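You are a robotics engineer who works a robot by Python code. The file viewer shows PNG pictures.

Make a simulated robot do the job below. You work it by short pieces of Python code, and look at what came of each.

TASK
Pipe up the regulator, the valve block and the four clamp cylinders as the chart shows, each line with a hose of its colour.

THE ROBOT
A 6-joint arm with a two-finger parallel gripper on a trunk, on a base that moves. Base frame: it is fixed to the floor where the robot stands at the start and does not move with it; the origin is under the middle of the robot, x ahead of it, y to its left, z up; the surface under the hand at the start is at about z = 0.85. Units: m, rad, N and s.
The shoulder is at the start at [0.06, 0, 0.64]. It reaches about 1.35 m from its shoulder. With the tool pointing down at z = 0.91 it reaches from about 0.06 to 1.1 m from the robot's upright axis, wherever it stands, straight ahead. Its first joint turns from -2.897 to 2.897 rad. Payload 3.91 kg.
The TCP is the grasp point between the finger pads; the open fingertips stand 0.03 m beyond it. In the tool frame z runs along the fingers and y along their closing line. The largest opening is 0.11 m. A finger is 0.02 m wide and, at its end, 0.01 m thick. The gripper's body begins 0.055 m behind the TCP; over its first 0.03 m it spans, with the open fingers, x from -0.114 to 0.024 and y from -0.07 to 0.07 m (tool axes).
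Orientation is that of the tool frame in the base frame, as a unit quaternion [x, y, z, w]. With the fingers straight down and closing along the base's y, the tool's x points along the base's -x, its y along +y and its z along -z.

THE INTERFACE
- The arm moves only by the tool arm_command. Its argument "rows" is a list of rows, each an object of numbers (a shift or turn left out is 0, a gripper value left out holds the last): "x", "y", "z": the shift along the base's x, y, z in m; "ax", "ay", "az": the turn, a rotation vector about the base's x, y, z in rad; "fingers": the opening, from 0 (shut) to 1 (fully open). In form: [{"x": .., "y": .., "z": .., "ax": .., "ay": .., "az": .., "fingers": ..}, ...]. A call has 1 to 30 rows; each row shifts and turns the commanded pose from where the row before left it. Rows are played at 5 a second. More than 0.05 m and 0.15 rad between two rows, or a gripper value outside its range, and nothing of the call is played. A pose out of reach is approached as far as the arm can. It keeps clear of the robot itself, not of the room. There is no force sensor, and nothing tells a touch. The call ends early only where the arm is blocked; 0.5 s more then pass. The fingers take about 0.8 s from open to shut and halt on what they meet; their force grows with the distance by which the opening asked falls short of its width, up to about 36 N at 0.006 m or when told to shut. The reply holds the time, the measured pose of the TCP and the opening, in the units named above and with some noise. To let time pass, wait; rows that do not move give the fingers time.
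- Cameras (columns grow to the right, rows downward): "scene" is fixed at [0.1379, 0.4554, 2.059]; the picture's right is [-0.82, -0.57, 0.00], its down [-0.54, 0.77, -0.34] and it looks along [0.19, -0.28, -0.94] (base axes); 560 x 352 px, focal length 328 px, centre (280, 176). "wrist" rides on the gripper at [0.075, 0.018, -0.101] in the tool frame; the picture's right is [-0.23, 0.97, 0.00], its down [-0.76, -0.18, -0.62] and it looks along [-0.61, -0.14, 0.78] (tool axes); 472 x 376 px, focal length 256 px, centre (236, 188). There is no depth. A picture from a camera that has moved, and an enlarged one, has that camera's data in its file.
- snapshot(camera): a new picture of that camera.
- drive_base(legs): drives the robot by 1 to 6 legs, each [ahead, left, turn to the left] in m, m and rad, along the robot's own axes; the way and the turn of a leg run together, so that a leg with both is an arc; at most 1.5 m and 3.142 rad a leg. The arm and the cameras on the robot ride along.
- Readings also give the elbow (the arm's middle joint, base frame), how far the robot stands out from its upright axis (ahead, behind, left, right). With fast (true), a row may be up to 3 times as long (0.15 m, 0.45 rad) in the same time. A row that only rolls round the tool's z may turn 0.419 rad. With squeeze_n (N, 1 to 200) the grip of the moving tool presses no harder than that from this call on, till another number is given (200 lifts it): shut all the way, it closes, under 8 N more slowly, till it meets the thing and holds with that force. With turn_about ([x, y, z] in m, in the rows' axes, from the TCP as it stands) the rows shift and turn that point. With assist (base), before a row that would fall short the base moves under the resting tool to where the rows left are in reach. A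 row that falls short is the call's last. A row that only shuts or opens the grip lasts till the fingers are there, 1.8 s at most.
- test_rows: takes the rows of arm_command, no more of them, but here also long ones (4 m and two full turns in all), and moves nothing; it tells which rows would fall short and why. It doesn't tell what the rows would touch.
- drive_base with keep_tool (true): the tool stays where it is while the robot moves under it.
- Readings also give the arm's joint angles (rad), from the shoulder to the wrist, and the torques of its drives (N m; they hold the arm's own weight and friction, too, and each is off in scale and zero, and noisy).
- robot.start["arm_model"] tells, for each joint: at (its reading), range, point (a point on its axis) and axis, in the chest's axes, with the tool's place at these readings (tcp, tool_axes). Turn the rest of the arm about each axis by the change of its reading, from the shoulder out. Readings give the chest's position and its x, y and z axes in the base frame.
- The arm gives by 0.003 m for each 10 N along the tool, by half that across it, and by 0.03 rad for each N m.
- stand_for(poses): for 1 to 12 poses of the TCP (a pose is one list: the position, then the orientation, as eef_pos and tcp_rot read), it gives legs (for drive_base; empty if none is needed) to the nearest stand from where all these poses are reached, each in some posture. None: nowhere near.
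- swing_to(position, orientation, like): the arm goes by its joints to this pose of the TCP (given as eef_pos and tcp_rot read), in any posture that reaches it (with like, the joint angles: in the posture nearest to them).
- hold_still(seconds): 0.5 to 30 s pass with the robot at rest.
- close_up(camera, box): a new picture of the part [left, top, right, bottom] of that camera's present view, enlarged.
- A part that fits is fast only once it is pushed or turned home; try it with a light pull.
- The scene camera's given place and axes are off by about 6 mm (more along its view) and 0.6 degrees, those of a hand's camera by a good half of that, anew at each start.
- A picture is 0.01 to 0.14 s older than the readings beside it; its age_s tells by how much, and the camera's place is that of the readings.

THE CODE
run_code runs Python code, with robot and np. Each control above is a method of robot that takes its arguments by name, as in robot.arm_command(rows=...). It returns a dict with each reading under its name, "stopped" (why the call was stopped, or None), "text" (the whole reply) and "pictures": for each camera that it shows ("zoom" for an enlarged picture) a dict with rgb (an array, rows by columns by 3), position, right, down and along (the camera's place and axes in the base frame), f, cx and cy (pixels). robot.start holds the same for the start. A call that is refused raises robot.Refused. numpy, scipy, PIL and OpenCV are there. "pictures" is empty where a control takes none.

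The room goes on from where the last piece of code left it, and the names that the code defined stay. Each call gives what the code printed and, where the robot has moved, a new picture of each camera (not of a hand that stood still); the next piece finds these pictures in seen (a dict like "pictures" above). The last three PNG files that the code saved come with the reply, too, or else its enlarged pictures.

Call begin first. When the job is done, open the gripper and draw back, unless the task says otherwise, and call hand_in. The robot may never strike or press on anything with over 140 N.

Request:
begin()

```text
The code runs in /workdir/runs/start0.
time: 0.0
eef_pos: [0.6709, -0.201, 1.1246]
tcp_rot: [0.0, 1.0, 0.001, 0.001]
grip_width: 0.1101
joint angles: [0.319, 0.094, 0.0, 1.367, 0.002, 1.679, -0.318]
joint torques: [-1.27, -28.06, 0.07, -20.59, 0.64, -0.24, 0.1]
elbow: [0.1571, -0.0315, 1.2273]
robot x, y, heading: [-0.0019, -0.0025, 0.001]
stands out: [0.789, 0.305, 0.305, 0.305]
chest position: [0.0616, -0.0015, 0.6397]
chest axes: [[1.0, 0.0, -0.0033], [0.0, 1.0, 0.0008], [0.0033, -0.0008, 1.0]]
at 0 s; pictures: scene, wrist
```

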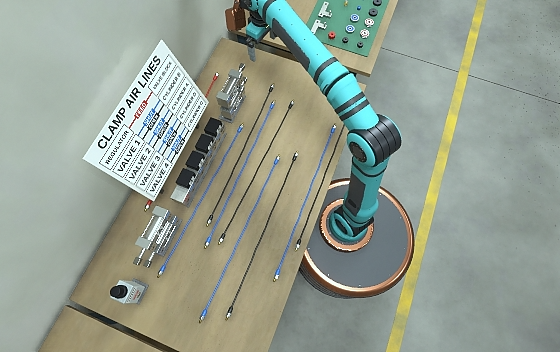

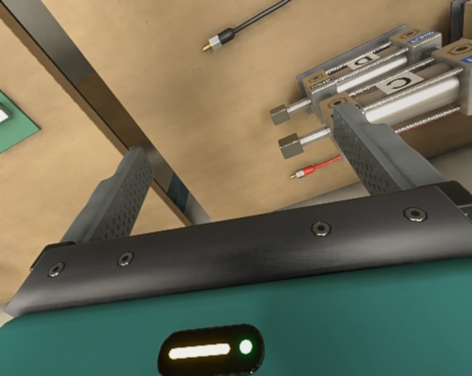

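```python
import json
print(robot.start.keys())
print(robot.start['arm_model'])
print(robot.start['text'])
for k,v in robot.start['pictures'].items():
    print(k,{a:b for a,b in v.items() if a!='rgb'})
from PIL import Image
def save(p,name):
    Image.fromarray(np.asarray(p['rgb']).astype(np.uint8)).save(name)
r=robot.close_up(camera='scene',box=[70,30,230,210]); save(r['pictures']['zoom'],'a.png'); print(r['pictures']['zoom']['rgb'].shape)
r=robot.close_up(camera='scene',box=[90,180,230,330]); save(r['pictures']['zoom'],'b.png')
r=robot.close_up(camera='scene',box=[160,50,300,200]); save(r['pictures']['zoom'],'c.png')
print(r['text'])
```

```text
dict_keys(['stopped', 'text', 'time', 'eef_pos', 'tcp_rot', 'grip_width', 'joint angles', 'joint torques', 'elbow', 'robot x, y, heading', 'stands out', 'chest position', 'chest axes', 'pictures', 'arm_model'])
{'at': [0.31852, 0.09338, 0.0, 1.36624, 0.00105, 1.6797, -0.31817], 'range': [[-2.86234, 2.86234], [-1.46608, 2.05949], [0.0, 0.0], [0.03491, 2.56563], [-2.86234, 2.86234], [-2.00713, 2.00713], [-3.00197, 3.00197]], 'point': [[-0.0016, 0.0004, -0.1493], [-0.0021, 0.0005, 0.0007], [0.013, -0.0046, 0.1778], [0.0921, -0.0308, 0.587], [0.2523, -0.0836, 0.6529], [0.6034, -0.1994, 0.6954], [0.6038, -0.1994, 0.6254]], 'axis': [[0.0033, -0.0008, -1.0], [0.3132, 0.9497, 0.0003], [0.0, 0.0, 0.0], [0.3132, 0.9497, 0.0003], [0.9435, -0.3112, 0.1143], [0.3131, 0.9497, 0.0013], [0.0058, -0.0005, -1.0]], 'slides': [False, False, False, False, False, False, False], 'tcp': [0.6046, -0.1995, 0.4904], 'tool_axes': [[-1.0, 0.0002, -0.0058], [0.0002, 1.0, -0.0005], [0.0058, -0.0005, -1.0]]}
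time: 0.0
eef_pos: [0.6709, -0.201, 1.1246]
tcp_rot: [0.0, 1.0, 0.001, 0.001]
grip_width: 0.1101
joint angles: [0.319, 0.094, 0.0, 1.367, 0.002, 1.679, -0.318]
joint torques: [-1.27, -28.06, 0.07, -20.59, 0.64, -0.24, 0.1]
elbow: [0.1571, -0.0315, 1.2273]
robot x, y, heading: [-0.0019, -0.0025, 0.001]
stands out: [0.789, 0.305, 0.305, 0.305]
chest position: [0.0616, -0.0015, 0.6397]
chest axes: [[1.0, 0.0, -0.0033], [0.0, 1.0, 0.0008], [0.0033, -0.0008, 1.0]]
scene {'position': array([0.1379, 0.4554, 2.059 ]), 'right': array([-0.8216, -0.57  ,  0.    ]), 'down': array([-0.537 ,  0.7741, -0.3353]), 'along': array([ 0.1911, -0.2755, -0.9421]), 'f': 327.9, 'cx': 280.0, 'cy': 176.0, 'age_s': 0.061}
wrist {'position': array([ 0.5953, -0.1841,  1.2251]), 'right': array([0.2291, 0.9734, 0.0019]), 'down': array([ 0.7622, -0.1807,  0.6217]), 'along': array([ 0.6055, -0.141 , -0.7833]), 'f': 255.9, 'cx': 236.0, 'cy': 188.0, 'age_s': 0.025}
(352, 560, 3)
2.35 times; it has an f, cx and cy of its own
at 0 s; pictures: a.png, b.png, c.png
```

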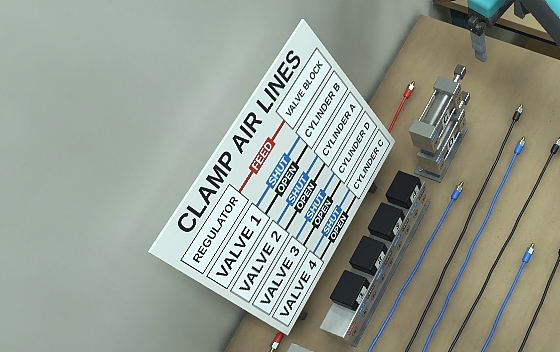

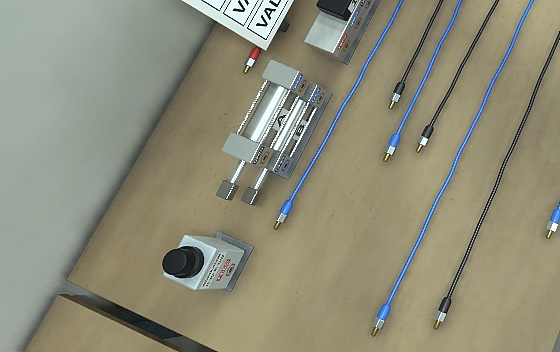

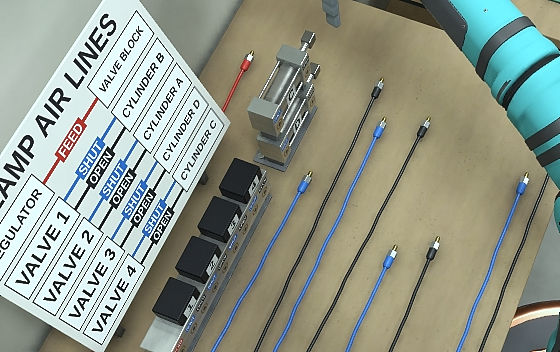

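```python
r=robot.close_up(camera='scene',box=[100,70,210,190]); save(r['pictures']['zoom'],'a.png'); print(r['pictures']['zoom']['rgb'].shape)
r=robot.close_up(camera='scene',box=[160,110,250,210]); save(r['pictures']['zoom'],'b.png')
r=robot.close_up(camera='scene',box=[200,20,360,130]); save(r['pictures']['zoom'],'c.png')
print(r['text'])
```

```text
(352, 560, 3)
3.20 times; it has an f, cx and cy of its own
at 0 s; pictures: a.png, b.png, c.png
```

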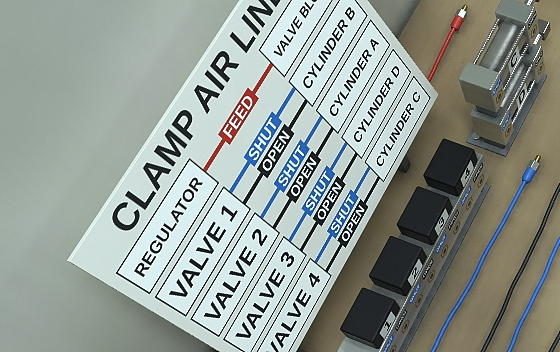

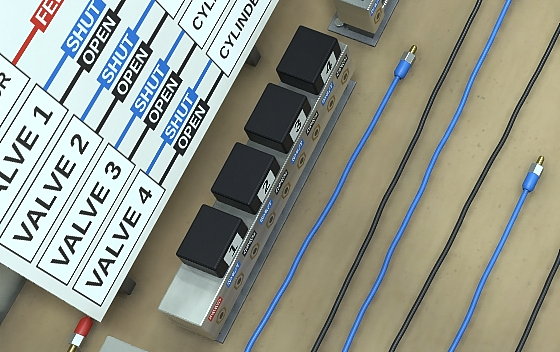

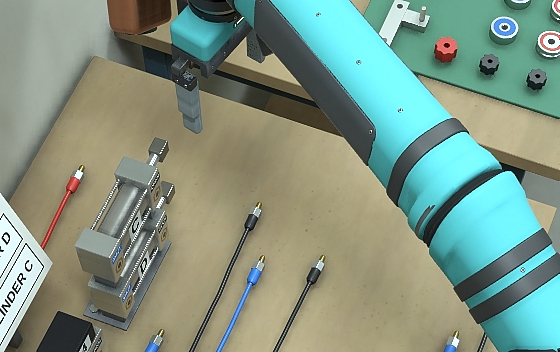

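```python
import cv2
from scipy.spatial.transform import Rotation as Rot
def ray(p,u,v):
    d=p['along']+p['right']*(u-p['cx'])/p['f']+p['down']*(v-p['cy'])/p['f']
    return np.array(p['position']),d/np.linalg.norm(d)
def onz(p,u,v,z=0.85):
    o,d=ray(p,u,v); return o+d*(z-o[2])/d[2]
def proj(p,X):
    X=np.asarray(X,float)-p['position']
    w=X@p['along']
    return np.stack([p['cx']+p['f']*(X@p['right'])/w,p['cy']+p['f']*(X@p['down'])/w],-1)
def ortho(p,z=0.855,xr=(0.2,1.1),yr=(-0.5,1.1),res=0.0015,grid=True):
    xs=np.arange(xr[1],xr[0],-res); ys=np.arange(yr[1],yr[0],-res)
    Y,X=np.meshgrid(ys,xs)
    uv=proj(p,np.stack([X,Y,np.full_like(X,z)],-1)).astype(np.float32)
    im=cv2.remap(np.asarray(p['rgb']).astype(np.uint8),uv[...,0]-0.5,uv[...,1]-0.5,cv2.INTER_CUBIC)
    if grid:
        for x in np.arange(np.ceil(xr[0]*10)/10,xr[1],0.1):
            r_=int((xr[1]-x)/res); im[r_:r_+1,::4]=(255,255,0); cv2.putText(im,'%.1f'%x,(2,r_-2),0,0.4,(255,0,0),1)
        for y in np.arange(np.ceil(yr[0]*10)/10,yr[1],0.1):
            c=int((yr[1]-y)/res); im[::4,c:c+1]=(255,255,0); cv2.putText(im,'%.1f'%y,(c+2,12),0,0.4,(255,0,0),1)
    return im
def mosaic(z=0.855,xr=(0.2,1.1),yr=(-0.5,1.1),res=0.0013,grid=True):
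    base=robot.snapshot(camera='scene')['pictures']['scene']
    im=ortho(base,z,xr,yr,res,False)
    xs=np.arange(xr[1],xr[0],-res); ys=np.arange(yr[1],yr[0],-res)
    Y,X=np.meshgrid(ys,xs); P=np.stack([X,Y,np.full_like(X,z)],-1)
    for l in (80,220):
        for t in (30,110,190,260):
            p=robot.close_up(camera='scene',box=[l,t,l+146,t+92])['pictures']['zoom']
            uv=proj(p,P); m=(uv[...,0]>2)&(uv[...,0]<558)&(uv[...,1]>2)&(uv[...,1]<350)
            im[m]=ortho(p,z,xr,yr,res,False)[m]
    if grid:
        for x in np.arange(np.ceil(xr[0]*10)/10,xr[1],0.1):
            r_=int((xr[1]-x)/res); im[r_:r_+1,::4]=(255,255,0); cv2.putText(im,'%.1f'%x,(2,r_-2),0,0.4,(255,0,0),1)
        for y in np.arange(np.ceil(yr[0]*10)/10,yr[1],0.1):
            c=int((yr[1]-y)/res); im[::4,c:c+1]=(255,255,0); cv2.putText(im,'%.1f'%y,(c+2,12),0,0.4,(255,0,0),1)
    return im
im=mosaic(); Image.fromarray(im).save('a.png'); print(im.shape)
```

```text
(693, 1231, 3)
at 0 s; pictures: a.png
```

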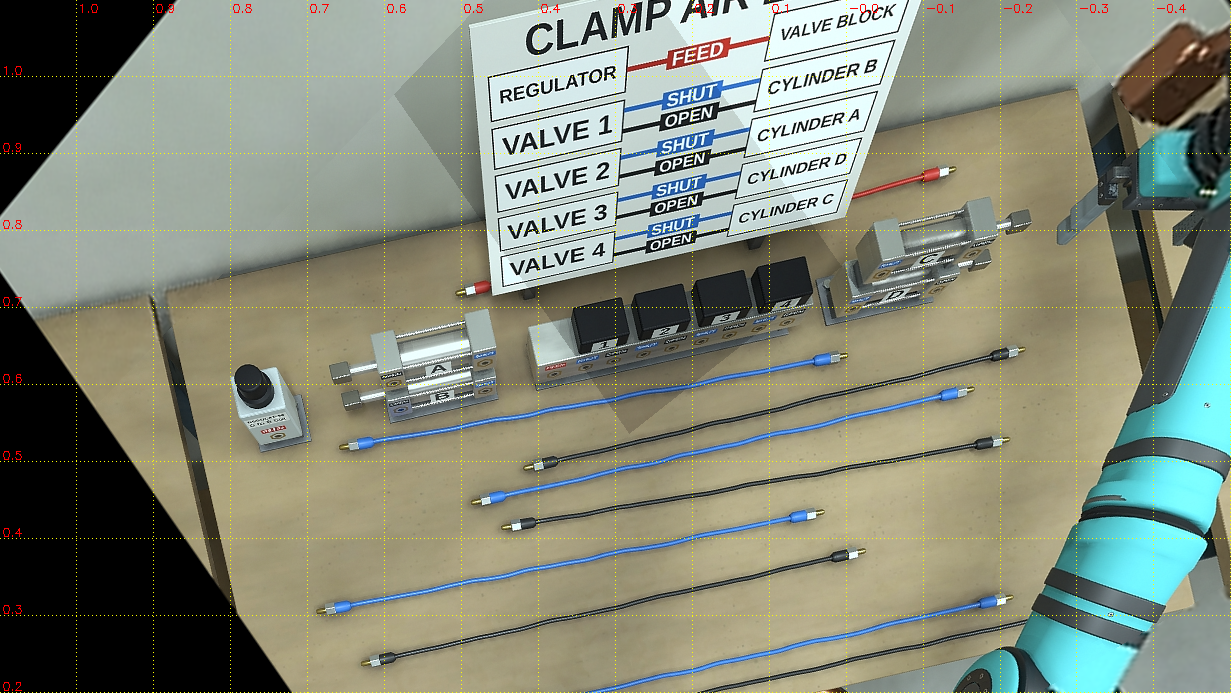

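```python
im=mosaic(xr=(-0.1,0.95),yr=(-0.5,1.0),res=0.0013); Image.fromarray(im).save('a.png'); print(im.shape)
```

```text
(808, 1154, 3)
at 0 s; pictures: a.png
```

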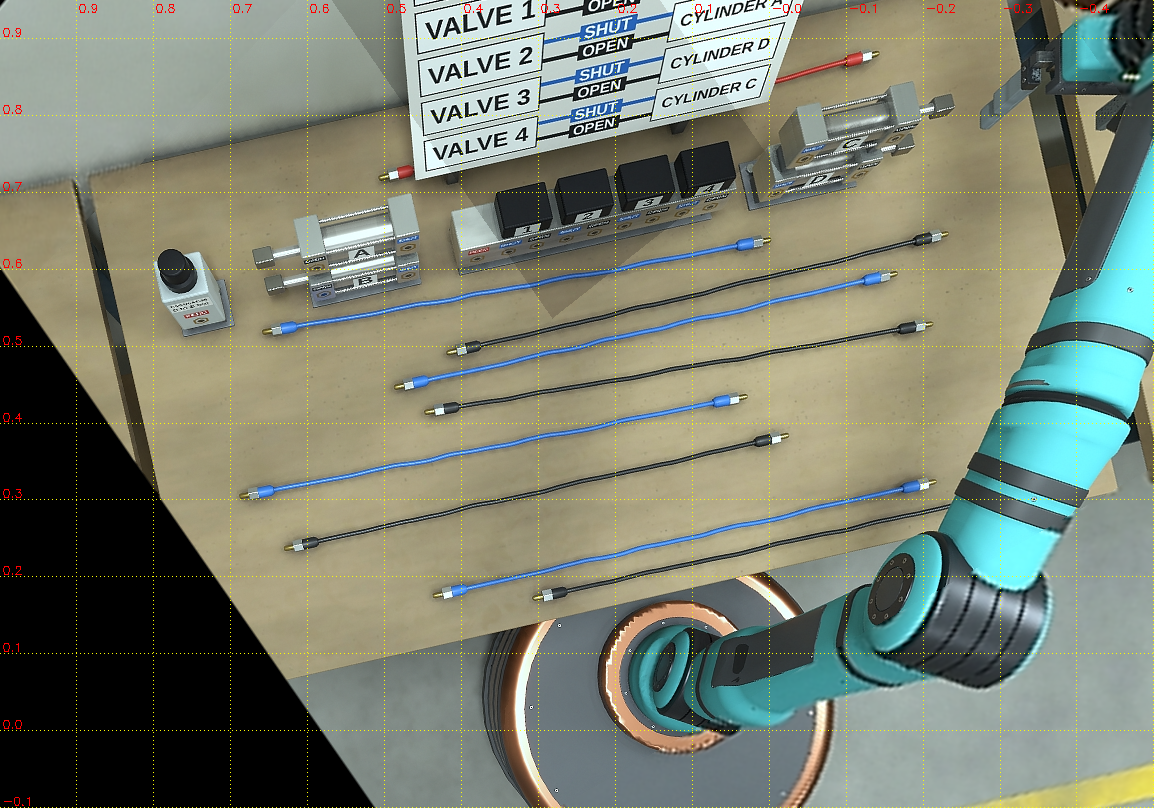

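```python
AM=robot.start['arm_model']
q0=np.array(AM['at']); AP=np.array(AM['point']); AX=np.array(AM['axis']); QR=np.array(AM['range'])
T0p=np.array(AM['tcp']); T0R=np.array(AM['tool_axes']).T
def fk(q,cp,cR):
    R=np.eye(3); t=np.zeros(3); pts=[]
    for i in range(7):
        pts.append(R@AP[i]+t)
        if np.linalg.norm(AX[i])<0.5: continue
        Ri=Rot.from_rotvec(AX[i]/np.linalg.norm(AX[i])*(q[i]-q0[i])).as_matrix()
        t=R@(AP[i]-Ri@AP[i])+t; R=R@Ri
    return cR@(R@T0p+t)+cp, cR@R@T0R, np.array([cR@p+cp for p in pts])
from scipy.optimize import least_squares
def ik(p,R,cp,cR,qi=None):
    qi=q0.copy() if qi is None else np.array(qi,float)
    idx=[0,1,3,4,5,6]
    def f(x):
        q=qi.copy(); q[idx]=x
        a,b,_=fk(q,cp,cR)
        return np.r_[a-p,0.3*Rot.from_matrix(b@R.T).as_rotvec()]
    s=least_squares(f,qi[idx]); q=qi.copy(); q[idx]=s.x
    return q,np.linalg.norm(s.fun)
st=robot.start
cp=np.array(st['chest position']); cR=np.array(st['chest axes']).T
print(fk(st['joint angles'],cp,cR))
PHI=np.radians(11.6)
def Rz(a): return Rot.from_rotvec([0,0,a]).as_matrix()
RD=np.diag([-1.,1,-1])
def toolR(yaw,tilt=0,roll=0):
    # yaw: heading of tool -x ; tilt: fingers pointing toward the heading
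    return Rz(yaw)@Rot.from_rotvec([roll,0,0]).as_matrix()@Rot.from_rotvec([0,-tilt,0]).as_matrix()@RD
print(toolR(0,0.5))
RB=Rz(PHI)
for back in (0,0.05,0.1,0.15,0.2):
  for n,s,z,tl in [(0.64,0.0,0.88,0),(0.64,0.45,0.88,0),(0.64,0.0,0.88,0.5),(0.64,0.45,0.88,0.5),(0.81,0.2,0.87,0),(0.25,0.3,0.87,0),(0.25,0.0,0.87,0),(0.25,0.3,0.87,0.5)]:
    c=RB@np.array([0.06-back,0,0.64])
    q,e=ik(RB@np.array([n,s,z]),toolR(PHI,tl),c,RB)
    _,_,P=fk(q,c,RB); P=P@RB
    a,b=P[1],P[3]; d=(b-a)/np.linalg.norm(b-a)
    w=np.array([0.21,0.82])-a[[0,2]]; dd=d[[0,2]]/np.linalg.norm(d[[0,2]])
    print(back,(n,s,z,tl),q.round(2),round(e,4),'clear',round(w[0]*dd[1]-w[1]*dd[0],3))
r=robot.close_up(camera='scene',box=[280,110,440,300]); save(r['pictures']['zoom'],'a.png')
r=robot.close_up(camera='scene',box=[200,0,310,70]); save(r['pictures']['zoom'],'b.png')
```

```text
(array([ 0.66813451, -0.20161656,  1.12713879]), array([[-1.00001969e+00,  7.44930953e-04,  2.15055559e-03],
       [ 7.53508012e-04,  9.99999192e-01,  1.40899547e-03],
       [-2.14939962e-03,  1.40943001e-03, -1.00001940e+00]]), array([[ 5.95073100e-02, -9.80560000e-04,  4.90405600e-01],
       [ 5.95023004e-02, -1.00055760e-03,  6.40407330e-01],
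       [ 7.52884391e-02, -6.28419336e-03,  8.17443133e-01],
       [ 1.55966777e-01, -3.29296798e-02,  1.22630854e+00],
       [ 3.16444313e-01, -8.58876144e-02,  1.29140450e+00],
       [ 6.67682653e-01, -2.01907896e-01,  1.33214281e+00],
       [ 6.67827205e-01, -2.01774264e-01,  1.26214154e+00]]))
[[-0.87758256  0.          0.47942554]
 [ 0.          1.          0.        ]
 [-0.47942554  0.         -0.87758256]]
0 (0.64, 0.0, 0.88, 0) [ 0.    0.02  0.    1.92  0.    1.21 -0.  ] 0.0 clear 0.135
0 (0.64, 0.45, 0.88, 0) [-0.66  0.27  0.    1.61  0.    1.27  0.66] 0.0 clear 0.098
0 (0.64, 0.0, 0.88, 0.5) [ 0.   -0.14  0.    2.12  0.    0.66 -0.  ] 0.0 clear 0.163
0 (0.64, 0.45, 0.88, 0.5) [-0.75  0.15  0.    1.8  -0.44  0.86  0.98] 0.0 clear 0.12
0 (0.81, 0.2, 0.87, 0) [-0.26  0.34  0.    1.52  0.    1.29  0.26] 0.0 clear 0.07
0 (0.25, 0.3, 0.87, 0) [-1.   -0.38  0.    2.28  0.    1.24  1.  ] 0.0 clear 0.18
0 (0.25, 0.0, 0.87, 0) [ 0.   -0.72  0.    2.45  0.    1.41 -0.  ] 0.0 clear 0.229
0 (0.25, 0.3, 0.87, 0.5) [-1.26 -0.45  0.    2.37 -0.53  1.12  1.48] 0.0 clear 0.173
0.05 (0.64, 0.0, 0.88, 0) [ 0.    0.1   0.    1.82  0.    1.23 -0.  ] 0.0 clear 0.169
0.05 (0.64, 0.45, 0.88, 0) [-0.62  0.33  0.    1.51  0.    1.3   0.62] 0.0 clear 0.131
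0.05 (0.64, 0.0, 0.88, 0.5) [ 0.   -0.05  0.    2.04  0.    0.66 -0.  ] 0.0 clear 0.198
0.05 (0.64, 0.45, 0.88, 0.5) [-0.7   0.21  0.    1.72 -0.42  0.86  0.92] 0.0 clear 0.157
0.05 (0.81, 0.2, 0.87, 0) [-0.24  0.42  0.    1.39  0.    1.33  0.24] 0.0 clear 0.095
0.05 (0.25, 0.3, 0.87, 0) [-0.89 -0.32  0.    2.24  0.    1.22  0.89] 0.0 clear 0.228
0.05 (0.25, 0.0, 0.87, 0) [ 0.   -0.61  0.    2.41  0.    1.34 -0.  ] 0.0 clear 0.265
0.05 (0.25, 0.3, 0.87, 0.5) [-1.12 -0.41  0.    2.35 -0.52  1.04  1.35] 0.0 clear 0.227
0.1 (0.64, 0.0, 0.88, 0) [ 0.    0.18  0.    1.72  0.    1.25 -0.  ] 0.0 clear 0.199
0.1 (0.64, 0.45, 0.88, 0) [-0.58  0.4   0.    1.41  0.    1.33  0.58] 0.0 clear 0.16
0.1 (0.64, 0.0, 0.88, 0.5) [ 0.    0.03  0.    1.95  0.    0.67 -0.  ] 0.0 clear 0.232
0.1 (0.64, 0.45, 0.88, 0.5) [-0.65  0.28  0.    1.64 -0.39  0.86  0.86] 0.0 clear 0.192
0.1 (0.81, 0.2, 0.87, 0) [-0.23  0.51  0.    1.26  0.    1.38  0.23] 0.0 clear 0.114
0.1 (0.25, 0.3, 0.87, 0) [-0.79 -0.26  0.    2.2   0.    1.21  0.79] 0.0 clear 0.274
0.1 (0.25, 0.0, 0.87, 0) [ 0.   -0.5   0.    2.36  0.    1.29 -0.  ] 0.0 clear 0.304
0.1 (0.25, 0.3, 0.87, 0.5) [-0.99 -0.36  0.    2.32 -0.51  0.96  1.24] 0.0 clear 0.278
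0.15 (0.64, 0.0, 0.88, 0) [ 0.    0.26  0.    1.61  0.    1.27 -0.  ] 0.0 clear 0.226
0.15 (0.64, 0.45, 0.88, 0) [-0.55  0.48  0.    1.29  0.    1.38  0.55] 0.0 clear 0.184
0.15 (0.64, 0.0, 0.88, 0.5) [ 0.    0.11  0.    1.85  0.    0.68 -0.  ] 0.0 clear 0.264
0.15 (0.64, 0.45, 0.88, 0.5) [-0.62  0.34  0.    1.54 -0.37  0.87  0.8 ] 0.0 clear 0.223
0.15 (0.81, 0.2, 0.87, 0) [-0.22  0.61  0.    1.1   0.    1.44  0.22] 0.0 clear 0.125
0.15 (0.25, 0.3, 0.87, 0) [-0.72 -0.2   0.    2.14  0.    1.2   0.72] 0.0 clear 0.317
0.15 (0.25, 0.0, 0.87, 0) [ 0.   -0.4   0.    2.3   0.    1.25 -0.  ] 0.0 clear 0.344
0.15 (0.25, 0.3, 0.87, 0.5) [-0.88 -0.31  0.    2.28 -0.49  0.9   1.14] 0.0 clear 0.326
0.2 (0.64, 0.0, 0.88, 0) [ 0.    0.34  0.    1.49  0.    1.31 -0.  ] 0.0 clear 0.249
0.2 (0.64, 0.45, 0.88, 0) [-0.52  0.56  0.    1.16  0.    1.43  0.52] 0.0 clear 0.2
0.2 (0.64, 0.0, 0.88, 0.5) [ 0.    0.19  0.    1.75  0.    0.7  -0.  ] 0.0 clear 0.292
0.2 (0.64, 0.45, 0.88, 0.5) [-0.58  0.41  0.    1.44 -0.34  0.89  0.74] 0.0 clear 0.249
0.2 (0.81, 0.2, 0.87, 0) [-0.21  0.72  0.    0.91  0.    1.52  0.21] 0.0 clear 0.123
0.2 (0.25, 0.3, 0.87, 0) [-0.65 -0.13  0.    2.08  0.    1.19  0.65] 0.0 clear 0.36
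0.2 (0.25, 0.0, 0.87, 0) [ 0.   -0.31  0.    2.23  0.    1.22 -0.  ] 0.0 clear 0.384
0.2 (0.25, 0.3, 0.87, 0.5) [-0.79 -0.25  0.    2.23 -0.47  0.85  1.05] 0.0 clear 0.371
at 0 s; pictures: a.png, b.png
```

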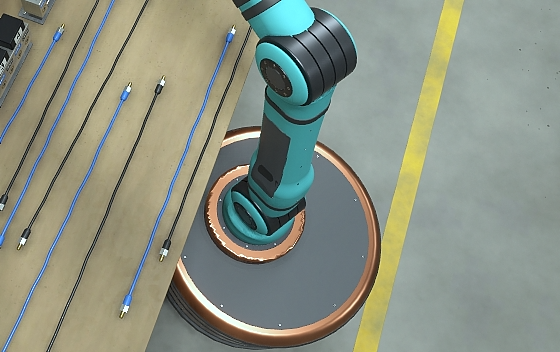

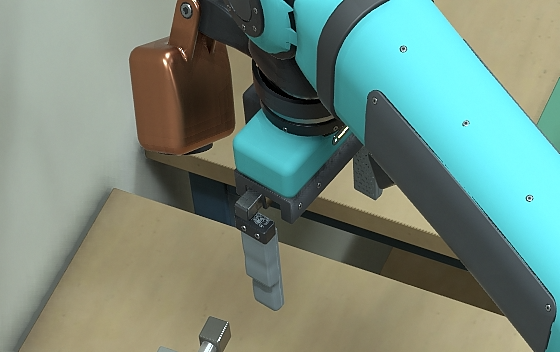

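```python
def B(p): return np.asarray(p)@RB      # base->bench
def W(p): return RB@np.asarray(p,float)  # bench->base
r=robot.drive_base(legs=[[-0.13*np.cos(PHI),-0.13*np.sin(PHI),0],[0,0,PHI],[0,0.17,0]])
print(r['text']); print(B(r['eef_pos']))
```

```text
time: 3.2
eef_pos: [0.5396, 0.0758, 1.1236]
tcp_rot: [-0.101, 0.995, 0.001, 0.0]
grip_width: 0.1101
joint angles: [0.319, 0.094, 0.0, 1.367, 0.002, 1.681, -0.318]
joint torques: [-1.44, -27.9, 0.04, -20.59, 0.75, -0.18, 0.09]
elbow: [0.001, 0.1406, 1.2262]
robot x, y, heading: [-0.1586, 0.1377, 0.196]
stands out: [0.789, 0.305, 0.305, 0.305]
chest position: [-0.0991, 0.1513, 0.6403]
chest axes: [[0.9799, 0.1994, -0.0033], [-0.1994, 0.9799, 0.0012], [0.0035, -0.0005, 1.0]]
[ 0.54382051 -0.03424984  1.1236    ]
at 3 s; pictures: scene, wrist
```

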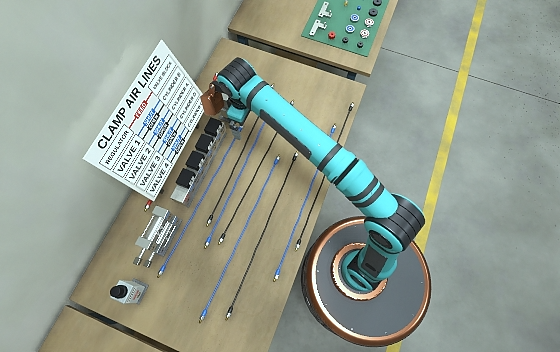

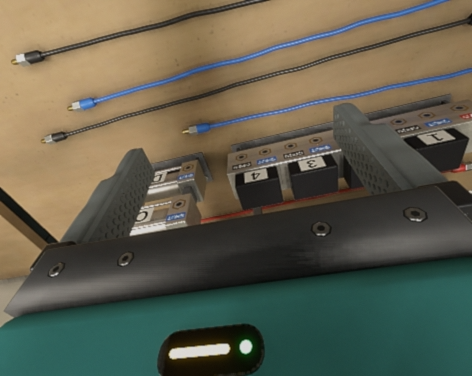

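```python
LAST={}
def upd(r):
    if 'eef_pos' in r:
        LAST.update({k:v for k,v in r.items() if k not in('pictures',)})
    return r
upd(r)
def pose(r=None):
    r=r or LAST
    return B(r['eef_pos']), RB.T@Rot.from_quat(r['tcp_rot']).as_matrix()
def ypr(R):
    # yaw, roll, tilt as in toolR
    e=Rot.from_matrix(R@RD).as_euler('ZXY'); return np.degrees([e[0],-e[2],e[1]])
CMD={}
def sync():
    p,R=pose(); CMD['p']=p.copy(); CMD['R']=R.copy()
sync()
def TR(yaw=0,tilt=0,roll=0): return toolR(np.radians(yaw),np.radians(tilt),np.radians(roll))
def mkrows(p0,R0,p1,R1,step=0.04,astep=0.13):
    dp=W(p1-p0); rv=W(Rot.from_matrix(R1@R0.T).as_rotvec())
    n=max(1,int(np.ceil(np.linalg.norm(dp)/step-1e-6)),int(np.ceil(np.linalg.norm(rv)/astep-1e-6)))
    return [dict(x=dp[0]/n,y=dp[1]/n,z=dp[2]/n,ax=rv[0]/n,ay=rv[1]/n,az=rv[2]/n) for _ in range(n)]
def play(rows,**kw):
    r=None
    for i in range(0,len(rows),30):
        r=upd(robot.arm_command(rows=[{k:float(v) for k,v in x.items()} for x in rows[i:i+30]],**kw))
        if r['stopped']:
            print('STOPPED',r['stopped']); sync(); raise RuntimeError('stopped: '+str(r['stopped']))
    return r
def path(wps,step=0.04,astep=0.13,**kw):
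    p,R=CMD['p'],CMD['R']; rows=[]
    for w in wps:
        p1=np.array(w[0],float) if w[0] is not None else p
        R1=w[1] if len(w)>1 and w[1] is not None else R
        rows+=mkrows(p,R,p1,R1,w[2] if len(w)>2 else step,astep); p,R=p1,R1
    CMD['p'],CMD['R']=p,R
    return play(rows,**kw)
def goto(p=None,R=None,step=0.04,astep=0.13,**kw): return path([(p,R)],step,astep,**kw)
def grip(w,**kw):
    return play([{'fingers':min(1,w/0.11)}],**kw)
def status():
    p,R=pose(); print('t',LAST['time'],'p',p.round(4),'yaw/tilt/roll',ypr(R).round(2),'err mm',((p-CMD['p'])*1000).round(1),'grip',LAST['grip_width'],'q',LAST['joint angles'])
def tob(p):
    q=dict(p)
    for k in('position','right','down','along'): q[k]=B(p[k])
    return q
def snap(cam='wrist'):
    r=upd(robot.snapshot(camera=cam)); return tob(r['pictures'][cam])
def zoom(box,cam='wrist'):
    r=upd(robot.close_up(camera=cam,box=[int(b) for b in box])); return tob(r['pictures']['zoom'])
def saveflip(p,name):
    Image.fromarray(np.asarray(p['rgb']).astype(np.uint8)[::-1,::-1]).save(name)
for i in range(5):
    r=robot.hold_still(seconds=0.5); print(r['eef_pos'],r['tcp_rot'])
print(robot.snapshot(camera='wrist').keys())
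upd(r); sync()
goto([0.50,0.10,1.03],TR(0,30)); status()
```

```text
[0.5395, 0.0763, 1.1238] [-0.101, 0.995, 0.001, 0.0]
[0.5395, 0.0762, 1.1238] [-0.101, 0.995, 0.001, 0.0]
[0.5395, 0.0761, 1.1238] [-0.101, 0.995, 0.001, 0.0]
[0.5395, 0.0761, 1.1238] [-0.101, 0.995, 0.001, 0.0]
[0.5395, 0.0762, 1.1238] [-0.101, 0.995, 0.001, 0.0]
dict_keys(['stopped', 'text', 'taken', 'pictures'])
t 7.9 p [0.4993 0.1031 1.0354] yaw/tilt/roll [-0.19 29.7   0.06] err mm [-0.7  3.1  5.4] grip 0.1101 q [0.138, -0.213, 0.0, 1.894, 0.086, 0.946, -0.168]
at 8 s; pictures: scene, wrist
```

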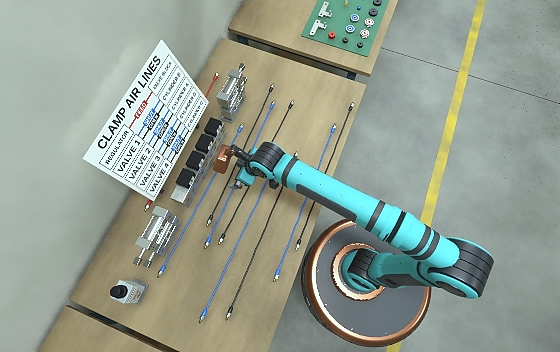

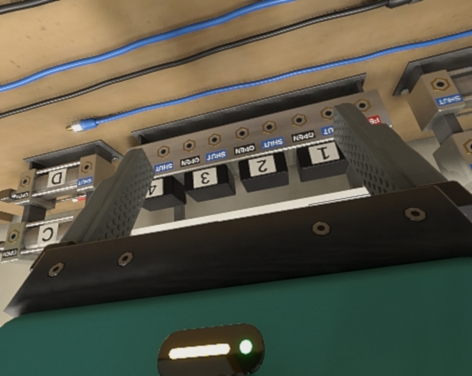

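```python
upd(robot.hold_still(seconds=1)); status()
goto([0.50,0.10,1.00]); status()
upd(robot.hold_still(seconds=1)); status()
p=zoom([130,60,390,200]); saveflip(p,'a.png'); print({a:b for a,b in p.items() if a!='rgb'}, p['rgb'].shape)
p=zoom([185,120,275,200],'scene'); save(p,'b.png')
```

```text
t 8.9 p [0.4994 0.1031 1.0352] yaw/tilt/roll [-0.19 29.7   0.06] err mm [-0.6  3.1  5.2] grip 0.1101 q [0.138, -0.213, 0.0, 1.894, 0.086, 0.946, -0.168]
t 9.7 p [0.4986 0.1029 1.0039] yaw/tilt/roll [-0.19 29.7   0.06] err mm [-1.4  2.9  3.9] grip 0.1101 q [0.138, -0.211, 0.0, 1.95, 0.089, 0.888, -0.173]
t 10.7 p [0.4987 0.1029 1.0039] yaw/tilt/roll [-0.19 29.7   0.06] err mm [-1.3  2.9  3.9] grip 0.1101 q [0.138, -0.211, 0.0, 1.95, 0.089, 0.89, -0.173]
{'position': array([0.38278745, 0.12069506, 1.0527    ]), 'right': array([0.20137587, 0.97257231, 0.1159    ]), 'down': array([ 0.3526195 , -0.18243009,  0.9178    ]), 'along': array([ 0.91381152, -0.14398824, -0.3798    ]), 'f': 464.5, 'cx': 192.4, 'cy': 293.3, 'age_s': 0.033} (376, 472, 3)
at 11 s; pictures: scene, wrist, a.png, b.png
```

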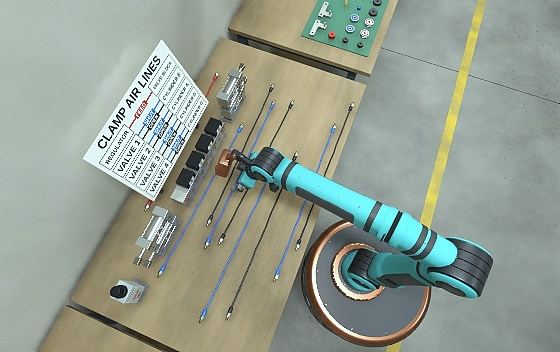

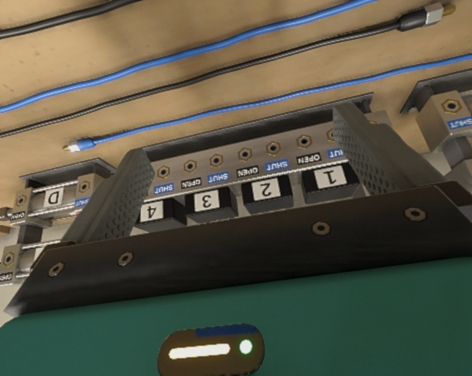

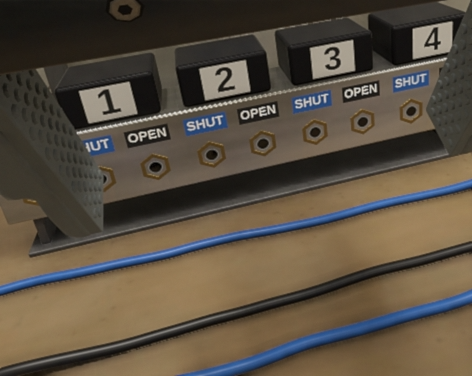

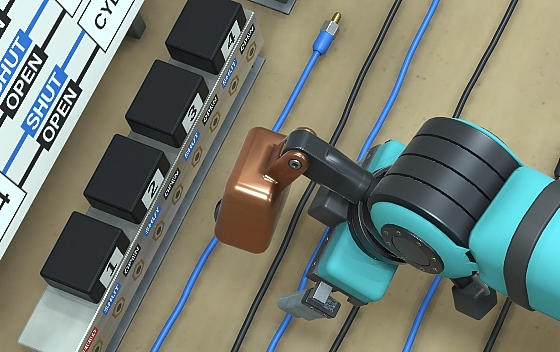

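```python
for i in range(3):
    play([{}]); status()
for d in ([0,0,0.002],[0,0,0.002],[0,0,-0.002],[0,0,-0.002],[0,0.002,0],[0,-0.002,0],[0.002,0,0],[-0.002,0,0],[0,0,0.04],[0,0,-0.04],[0,0.1,0],[0,-0.1,0]):
    goto(CMD['p']+d); print(d); status()
```

```text
t 10.9 p [0.4987 0.1029 1.004 ] yaw/tilt/roll [-0.19 29.7   0.06] err mm [-1.3  2.9  4. ] grip 0.1101 q [0.138, -0.211, 0.0, 1.95, 0.089, 0.89, -0.173]
t 11.2 p [0.4987 0.1029 1.0039] yaw/tilt/roll [-0.19 29.7   0.06] err mm [-1.3  2.9  3.9] grip 0.1101 q [0.138, -0.211, 0.0, 1.95, 0.089, 0.89, -0.173]
t 11.5 p [0.4987 0.1029 1.0039] yaw/tilt/roll [-0.19 29.7   0.06] err mm [-1.3  2.9  3.9] grip 0.1101 q [0.138, -0.211, 0.0, 1.95, 0.089, 0.89, -0.173]
[0, 0, 0.002]
t 12.2 p [0.4989 0.1034 1.0044] yaw/tilt/roll [-0.19 29.7   0.06] err mm [-1.1  3.4  2.4] grip 0.1101 q [0.14, -0.211, 0.0, 1.948, 0.089, 0.89, -0.175]
[0, 0, 0.002]
t 12.8 p [0.4989 0.1024 1.0054] yaw/tilt/roll [-0.19 29.7   0.06] err mm [-1.1  2.4  1.4] grip 0.1101 q [0.14, -0.211, 0.0, 1.946, 0.091, 0.894, -0.176]
[0, 0, -0.002]
t 13.5 p [0.4979 0.1012 1.0049] yaw/tilt/roll [-0.16 29.71  0.17] err mm [-2.1  1.2  2.9] grip 0.1101 q [0.141, -0.211, 0.0, 1.95, 0.091, 0.89, -0.178]
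[0, 0, -0.002]
t 14.1 p [0.4968 0.1018 1.0022] yaw/tilt/roll [-0.19 29.7   0.06] err mm [-3.2  1.8  2.2] grip 0.1101 q [0.143, -0.211, 0.0, 1.955, 0.093, 0.887, -0.178]
[0, 0.002, 0]
t 14.7 p [0.4973 0.1041 1.0044] yaw/tilt/roll [-0.19 29.7   0.06] err mm [-2.7  2.1  4.4] grip 0.1101 q [0.138, -0.211, 0.0, 1.953, 0.089, 0.887, -0.173]
[0, -0.002, 0]
t 15.3 p [0.4986 0.1018 1.0021] yaw/tilt/roll [-0.19 29.7   0.06] err mm [-1.4  1.8  2.1] grip 0.1101 q [0.141, -0.211, 0.0, 1.951, 0.091, 0.887, -0.176]
[0.002, 0, 0]
t 15.9 p [0.5003 0.1018 1.0019] yaw/tilt/roll [-0.18 29.59  0.07] err mm [-1.7  1.8  1.9] grip 0.1101 q [0.141, -0.208, 0.0, 1.95, 0.091, 0.887, -0.176]
[-0.002, 0, 0]
t 16.3 p [0.4995 0.1017 1.001 ] yaw/tilt/roll [-0.19 29.7   0.06] err mm [-0.5  1.7  1. ] grip 0.1101 q [0.141, -0.209, 0.0, 1.953, 0.091, 0.883, -0.176]
[0, 0, 0.04]
t 17.0 p [0.499  0.1    1.0405] yaw/tilt/roll [-0.15 29.6   0.18] err mm [-1.   0.   0.5] grip 0.1101 q [0.147, -0.213, 0.0, 1.883, 0.089, 0.96, -0.175]
[0, 0, -0.04]
t 17.7 p [0.4983 0.1008 1.0016] yaw/tilt/roll [-0.19 29.7   0.06] err mm [-1.7  0.8  1.6] grip 0.1101 q [0.145, -0.211, 0.0, 1.955, 0.094, 0.885, -0.183]
[0, 0.1, 0]
t 18.8 p [0.4987 0.2019 1.0011] yaw/tilt/roll [-3.300e-01  2.969e+01 -2.000e-02] err mm [-1.3  1.9  1.1] grip 0.1101 q [-0.073, -0.218, 0.0, 1.962, -0.051, 0.88, 0.099]
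[0, -0.1, 0]
t 19.9 p [0.4959 0.1018 1.0003] yaw/tilt/roll [-0.05 29.71  0.14] err mm [-4.1  1.8  0.3] grip 0.1101 q [0.143, -0.215, 0.0, 1.962, 0.094, 0.88, -0.187]
at 20 s; pictures: scene, wrist
```

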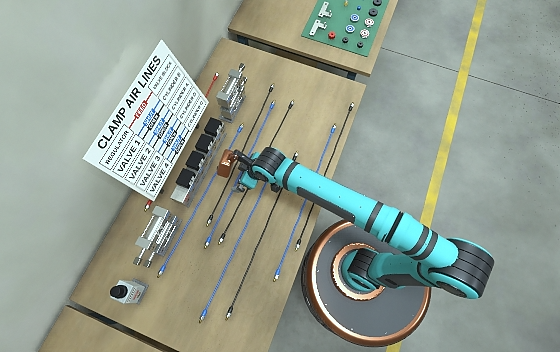

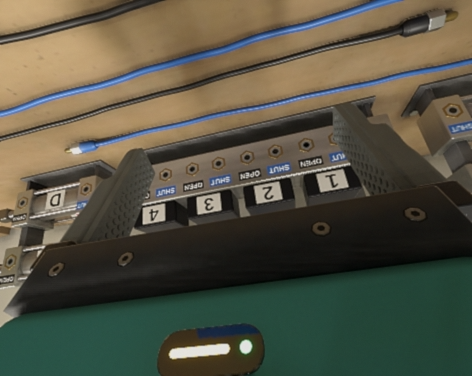

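```python
p=zoom([230,125,320,195]); saveflip(p,'a.png')
p=zoom([385,0,472,60]); saveflip(p,'b.png')
p=zoom([0,140,130,290]); saveflip(p,'c.png')
for i in range(3):
    p=snap(); print(p['position'],p['along'],p['right'])
r=robot.hold_still(seconds=0.5); print(r)
```

```text
[0.37932076 0.11773161 1.0494    ] [ 0.91525357 -0.1419363  -0.3769    ] [0.19790972 0.97359006 0.114     ]
[0.37932076 0.11773161 1.0494    ] [ 0.91525357 -0.1419363  -0.3769    ] [0.19790972 0.97359006 0.114     ]
[0.37932076 0.11773161 1.0494    ] [ 0.91525357 -0.1419363  -0.3769    ] [0.19790972 0.97359006 0.114     ]
{'stopped': None, 'text': 'time: 20.4\neef_pos: [0.4652, 0.1998, 1.0003]\ntcp_rot: [-0.096, 0.962, 0.023, 0.256]\ngrip_width: 0.1101\njoint angles: [0.141, -0.216, 0.0, 1.962, 0.089, 0.88, -0.18]\njoint torques: [-1.84, -11.42, 0.03, -21.44, 0.63, -1.01, 0.17]\nelbow: [-0.1823, 0.1496, 1.2294]\nrobot x, y, heading: [-0.1585, 0.1377, 0.196]\nstands out: [0.695, 0.305, 0.305, 0.305]\nchest position: [-0.101, 0.1509, 0.6396]\nchest axes: [[0.9799, 0.1992, -0.002], [-0.1992, 0.9799, 0.0001], [0.002, 0.0003, 1.0]]', 'time': 20.4, 'eef_pos': [0.4652, 0.1998, 1.0003], 'tcp_rot': [-0.096, 0.962, 0.023, 0.256], 'grip_width': 0.1101, 'joint angles': [0.141, -0.216, 0.0, 1.962, 0.089, 0.88, -0.18], 'joint torques': [-1.84, -11.42, 0.03, -21.44, 0.63, -1.01, 0.17], 'elbow': [-0.1823, 0.1496, 1.2294], 'robot x, y, heading': [-0.1585, 0.1377, 0.196], 'stands out': [0.695, 0.305, 0.305, 0.305], 'chest position': [-0.101, 0.1509, 0.6396], 'chest axes': [[0.9799, 0.1992, -0.002], [-0.1992, 0.9799, 0.0001], [0.002, 0.0003, 1.0]], 'pictures': {}}
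at 20 s; pictures: scene, wrist, a.png, b.png, c.png
```

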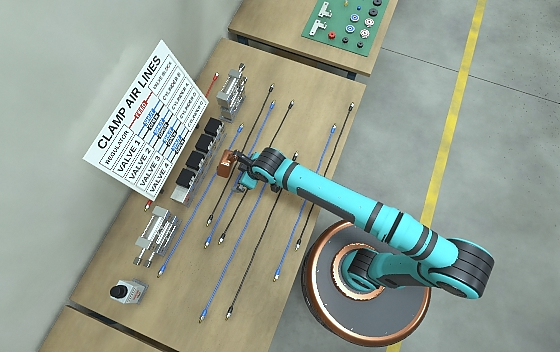

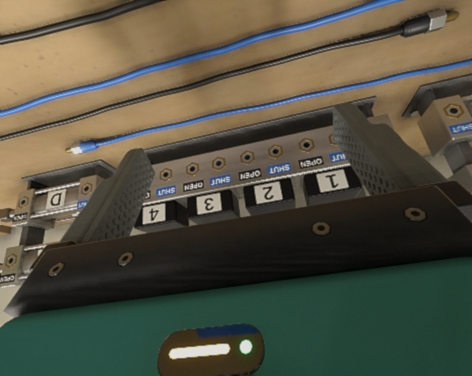

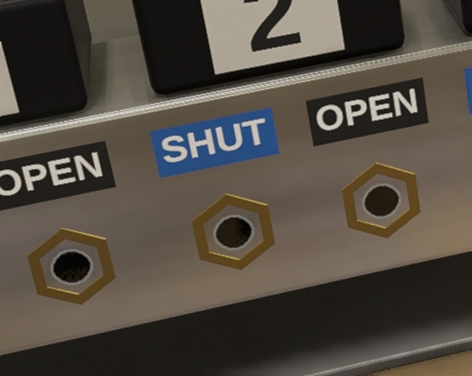

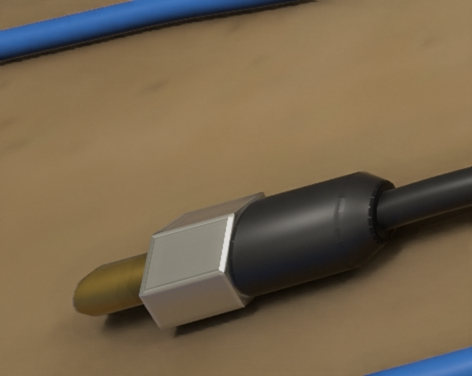

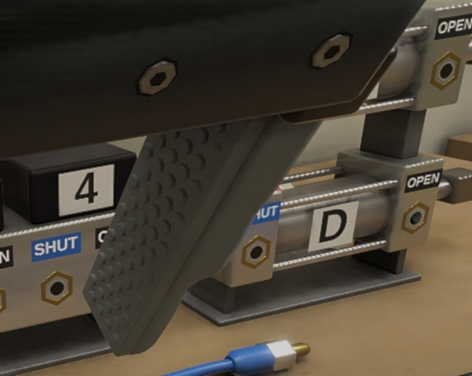

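```python
def onn(p,u,v,n=0.668):
    o,d=ray(p,u,v); return o+d*(n-o[0])/d[0]
def front(p,n=0.668,sr=(-0.35,0.7),zr=(0.84,1.05),res=0.001,grid=True):
    zs=np.arange(zr[1],zr[0],-res); ss=np.arange(sr[1],sr[0],-res)
    S,Z=np.meshgrid(ss,zs); P=np.stack([np.full_like(S,n),S,Z],-1)
    uv=proj(p,P).astype(np.float32)
    uv[((P-p['position'])@p['along'])<0.01]=-100
    im=cv2.remap(np.asarray(p['rgb']).astype(np.uint8),uv[...,0]-0.5,uv[...,1]-0.5,cv2.INTER_CUBIC)
    if grid:
        for z in np.arange(np.ceil(zr[0]*20)/20,zr[1],0.05):
            r_=int(round((zr[1]-z)/res)); im[r_:r_+1,::4]=(255,255,0); cv2.putText(im,'%.2f'%z,(2,r_-2),0,0.4,(255,0,0),1)
        for y in np.arange(np.ceil(sr[0]*20)/20,sr[1],0.05):
            c=int(round((sr[1]-y)/res)); im[::4,c:c+1]=(255,255,0); cv2.putText(im,'%.2f'%y,(c+2,12),0,0.4,(255,0,0),1)
    return im
V=[snap()]
goto([0.45,0.40,1.0],TR(0,30)); V.append(snap())
goto([0.45,0.55,1.0],TR(0,30)); V.append(snap()); status()
Image.fromarray(np.vstack([front(p) for p in V])).save('a.png')
```

```text
t 24.4 p [0.447  0.5531 1.0017] yaw/tilt/roll [-0.17 29.77 -0.31] err mm [-3.   3.1  1.7] grip 0.1101 q [-0.752, -0.049, 0.0, 1.801, -0.412, 1.033, 0.902]
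at 24 s; pictures: scene, wrist, a.png
```

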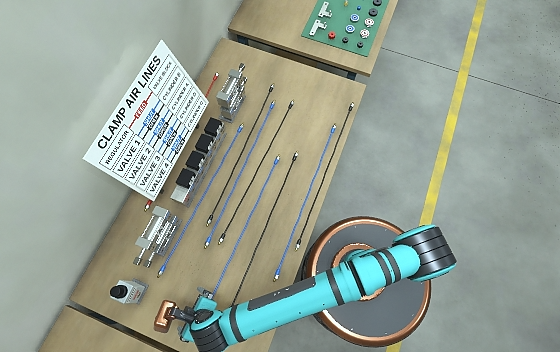

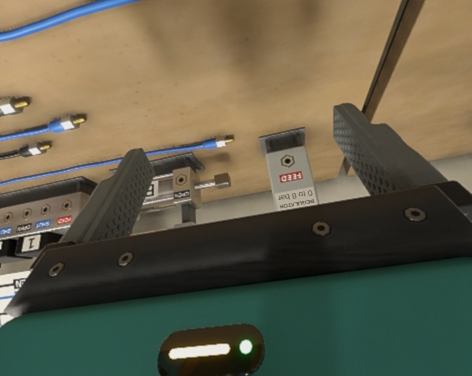

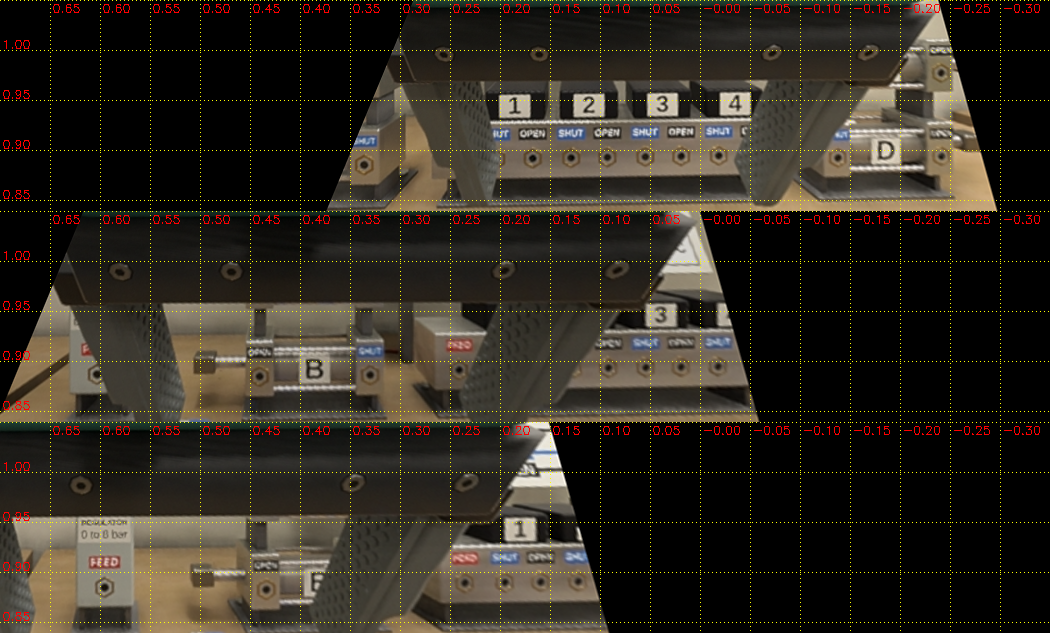

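```python
PORT={'VF':[0.668,0.238,0.892]}
for i,nm in enumerate(['1S','1O','2S','2O','3S','3O','4S','4O']): PORT[nm]=[0.668,0.202-0.0366*i,0.892]
PORT.update({'BS':[0.655,0.329,0.892],'BO':[0.655,0.44,0.892],'AS':[0.655,0.329,0.978],'AO':[0.655,0.44,0.978],
 'DS':[0.66,-0.132,0.894],'DO':[0.66,-0.235,0.894],'CS':[0.66,-0.132,0.978],'CO':[0.66,-0.235,0.978],'RF':[0.655,0.597,0.892]})
PORT={k:np.array(v) for k,v in PORT.items()}
def zoomat(X,half=0.022,base=None,cam='wrist'):
    base=base or snap(cam)
    H,Wd=base['rgb'].shape[:2]
    uv=proj(base,X); d=(np.asarray(X)-base['position'])@base['along']
    if d<0.02 or not(4<uv[0]<Wd-4 and 4<uv[1]<H-4): return None
    h=max(half*base['f']/d,H/12); w=h*Wd/H
    h=min(h,H/2); w=min(w,Wd/2)
    u=np.clip(uv[0],w,Wd-w); v=np.clip(uv[1],h,H-h)
    return zoom([round(u-w),round(v-h),round(u+w),round(v+h)],cam)
def patch(p,X,half=0.016,res=0.0002,e1=(0,-1,0),e2=(0,0,-1),half2=None):
    a=np.arange(-half,half+1e-9,res); b=a if half2 is None else np.arange(-half2,half2+1e-9,res)
    A,Bb=np.meshgrid(a,b)
    P=np.asarray(X)+A[...,None]*np.array(e1)+Bb[...,None]*np.array(e2)
    uv=proj(p,P).astype(np.float32)
    return cv2.remap(np.asarray(p['rgb']).astype(np.uint8),uv[...,0]-0.5,uv[...,1]-0.5,cv2.INTER_LINEAR)
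def tile(ims,nc=6):
    h=max(i.shape[0] for i in ims); w=max(i.shape[1] for i in ims)
    nr=(len(ims)+nc-1)//nc; out=np.zeros((nr*h,min(nc,len(ims))*w,3),np.uint8)
    for k,i in enumerate(ims): out[(k//nc)*h:(k//nc)*h+i.shape[0],(k%nc)*w:(k%nc)*w+i.shape[1]]=i
    return out
b=snap(); ims=[]
for k in ['RF','BO','VF','1S','1O','2S']:
    z=zoomat(PORT[k],base=b); ims.append(patch(z,PORT[k],res=0.0001))
Image.fromarray(tile(ims,3)).save('a.png')
```

```text
at 24 s; pictures: a.png
```

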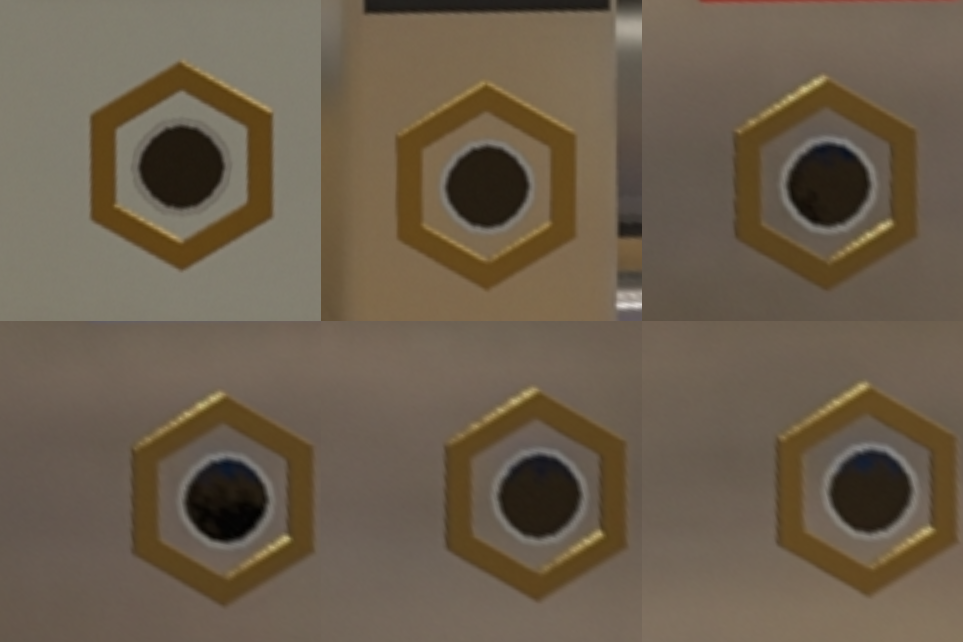

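```python
def findport(p,X,half=0.018,dbg=None):
    res=0.0002
    im=patch(p,X,half,res); g=np.log(im.astype(np.float32).mean(2)+15)
    n=int(0.0056/res); yy,xx=np.mgrid[-n:n+1,-n:n+1]; rr=np.hypot(xx,yy)*res
    T=np.clip((rr-0.0042)/0.0003,-1,1).astype(np.float32); M=((rr<0.005)&(rr>0.0028)).astype(np.float32)
    sc=cv2.matchTemplate(g,T,cv2.TM_CCOEFF_NORMED,mask=M); sc[~np.isfinite(sc)]=0
    K=(T-(T*M).sum()/M.sum())*M; amp=cv2.matchTemplate(g,K.astype(np.float32),cv2.TM_CCORR)/(K*K).sum()
    sc=sc*(amp>0.1)
    j,i=np.unravel_index(sc.argmax(),sc.shape); c=np.array([i+n,j+n],float); s=sc.max()
    ang=np.linspace(0,2*np.pi,48,endpoint=False); rs=np.arange(0.0032,0.0052,0.00005)/res
    for it in range(2):
        mx=(c[0]+np.cos(ang)[:,None]*rs).astype(np.float32); my=(c[1]+np.sin(ang)[:,None]*rs).astype(np.float32)
        pr=cv2.remap(im.astype(np.float32).mean(2),mx,my,cv2.INTER_LINEAR)
        pr=cv2.GaussianBlur(pr,(9,1),2); d=np.gradient(pr,axis=1); r=rs[d.argmax(1)]
        A=np.c_[np.cos(ang),np.sin(ang),np.ones(48)]; w=np.ones(48,bool)
        for k in range(3):
            x=np.linalg.lstsq(A[w],r[w],rcond=None)[0]; e=np.abs(A@x-r); w=e<max(0.7,2.5*np.median(e))
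        c+=x[:2]
    Xn=np.asarray(X)+np.array([0,-1,0])*(c[0]*res-half)+np.array([0,0,-1])*(c[1]*res-half)
    if dbg is not None:
        im=im.copy(); cv2.circle(im,(int(round(c[0])),int(round(c[1]))),int(x[2]),(0,255,0) if s>0.8 else (255,0,0),1); dbg.append(im)
    return Xn,s,x[2]*res
OBS=[]; NV=[0]
def camonly(p): return {k:v for k,v in p.items() if k!='rgb'}
def survey(keys=None,dbg=None,maxd=0.45):
    b=snap(); NV[0]+=1; got=[]
    for k in keys or PORT:
        d=PORT[k]-b['position']
        if np.linalg.norm(d)>maxd or d[0]/np.linalg.norm(d)<0.6: continue
        uv=proj(b,PORT[k])
        if uv[1]>255-uv[0]*0.15: continue
        z=zoomat(PORT[k],base=b)
        if z is None: continue
        X,s,r_=findport(z,PORT[k],dbg=dbg)
        if s>0.8:
            OBS.append(dict(k=k,view=NV[0],cam=camonly(z),uv=proj(z,X),s=s)); got.append(k)
    return got
dbg=[]
print(survey(dbg=dbg))
for pp,R in [([0.50,0.56,0.95],TR(0,30)),([0.50,0.46,0.96],TR(20,30)),([0.50,0.40,1.04],TR(0,40)),([0.54,0.37,0.95],TR(0,30)),([0.54,0.37,1.02],TR(0,30)),([0.52,0.28,1.02],TR(20,30)),([0.52,0.28,1.02],TR(-20,30)),([0.54,0.19,0.95],TR(0,30))]:
    goto(pp,R); upd(robot.hold_still(seconds=0.5)); print(survey(dbg=dbg))
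status()
Image.fromarray(tile([cv2.resize(i,(120,120)) for i in dbg],10)).save('a.png')
```

```text
['BO', 'RF']
['BO', 'RF']
['BS', 'BO', 'RF']
['VF', '1S', '1O', '2S', 'BS', 'BO', 'AS', 'AO', 'RF']
['2S', '2O', 'BS', 'BO']
['VF', '1S', '1O', '2S', 'BS', 'BO', 'AS', 'AO']
['VF', '1S', '1O', '2S', '2O', 'BS', 'BO', 'AS', 'AO']
['VF', '1S', '1O', '2S', '2O', 'BS', 'BO']
['VF', '1S', '1O', '2S', '2O', '4S', '4O']
t 37.6 p [0.5408 0.1882 0.9515] yaw/tilt/roll [-0.13 29.92 -0.21] err mm [ 0.8 -1.8  1.5] grip 0.1101 q [-0.042, -0.134, 0.0, 1.976, -0.037, 0.778, 0.061]
at 38 s; pictures: scene, wrist, a.png
```

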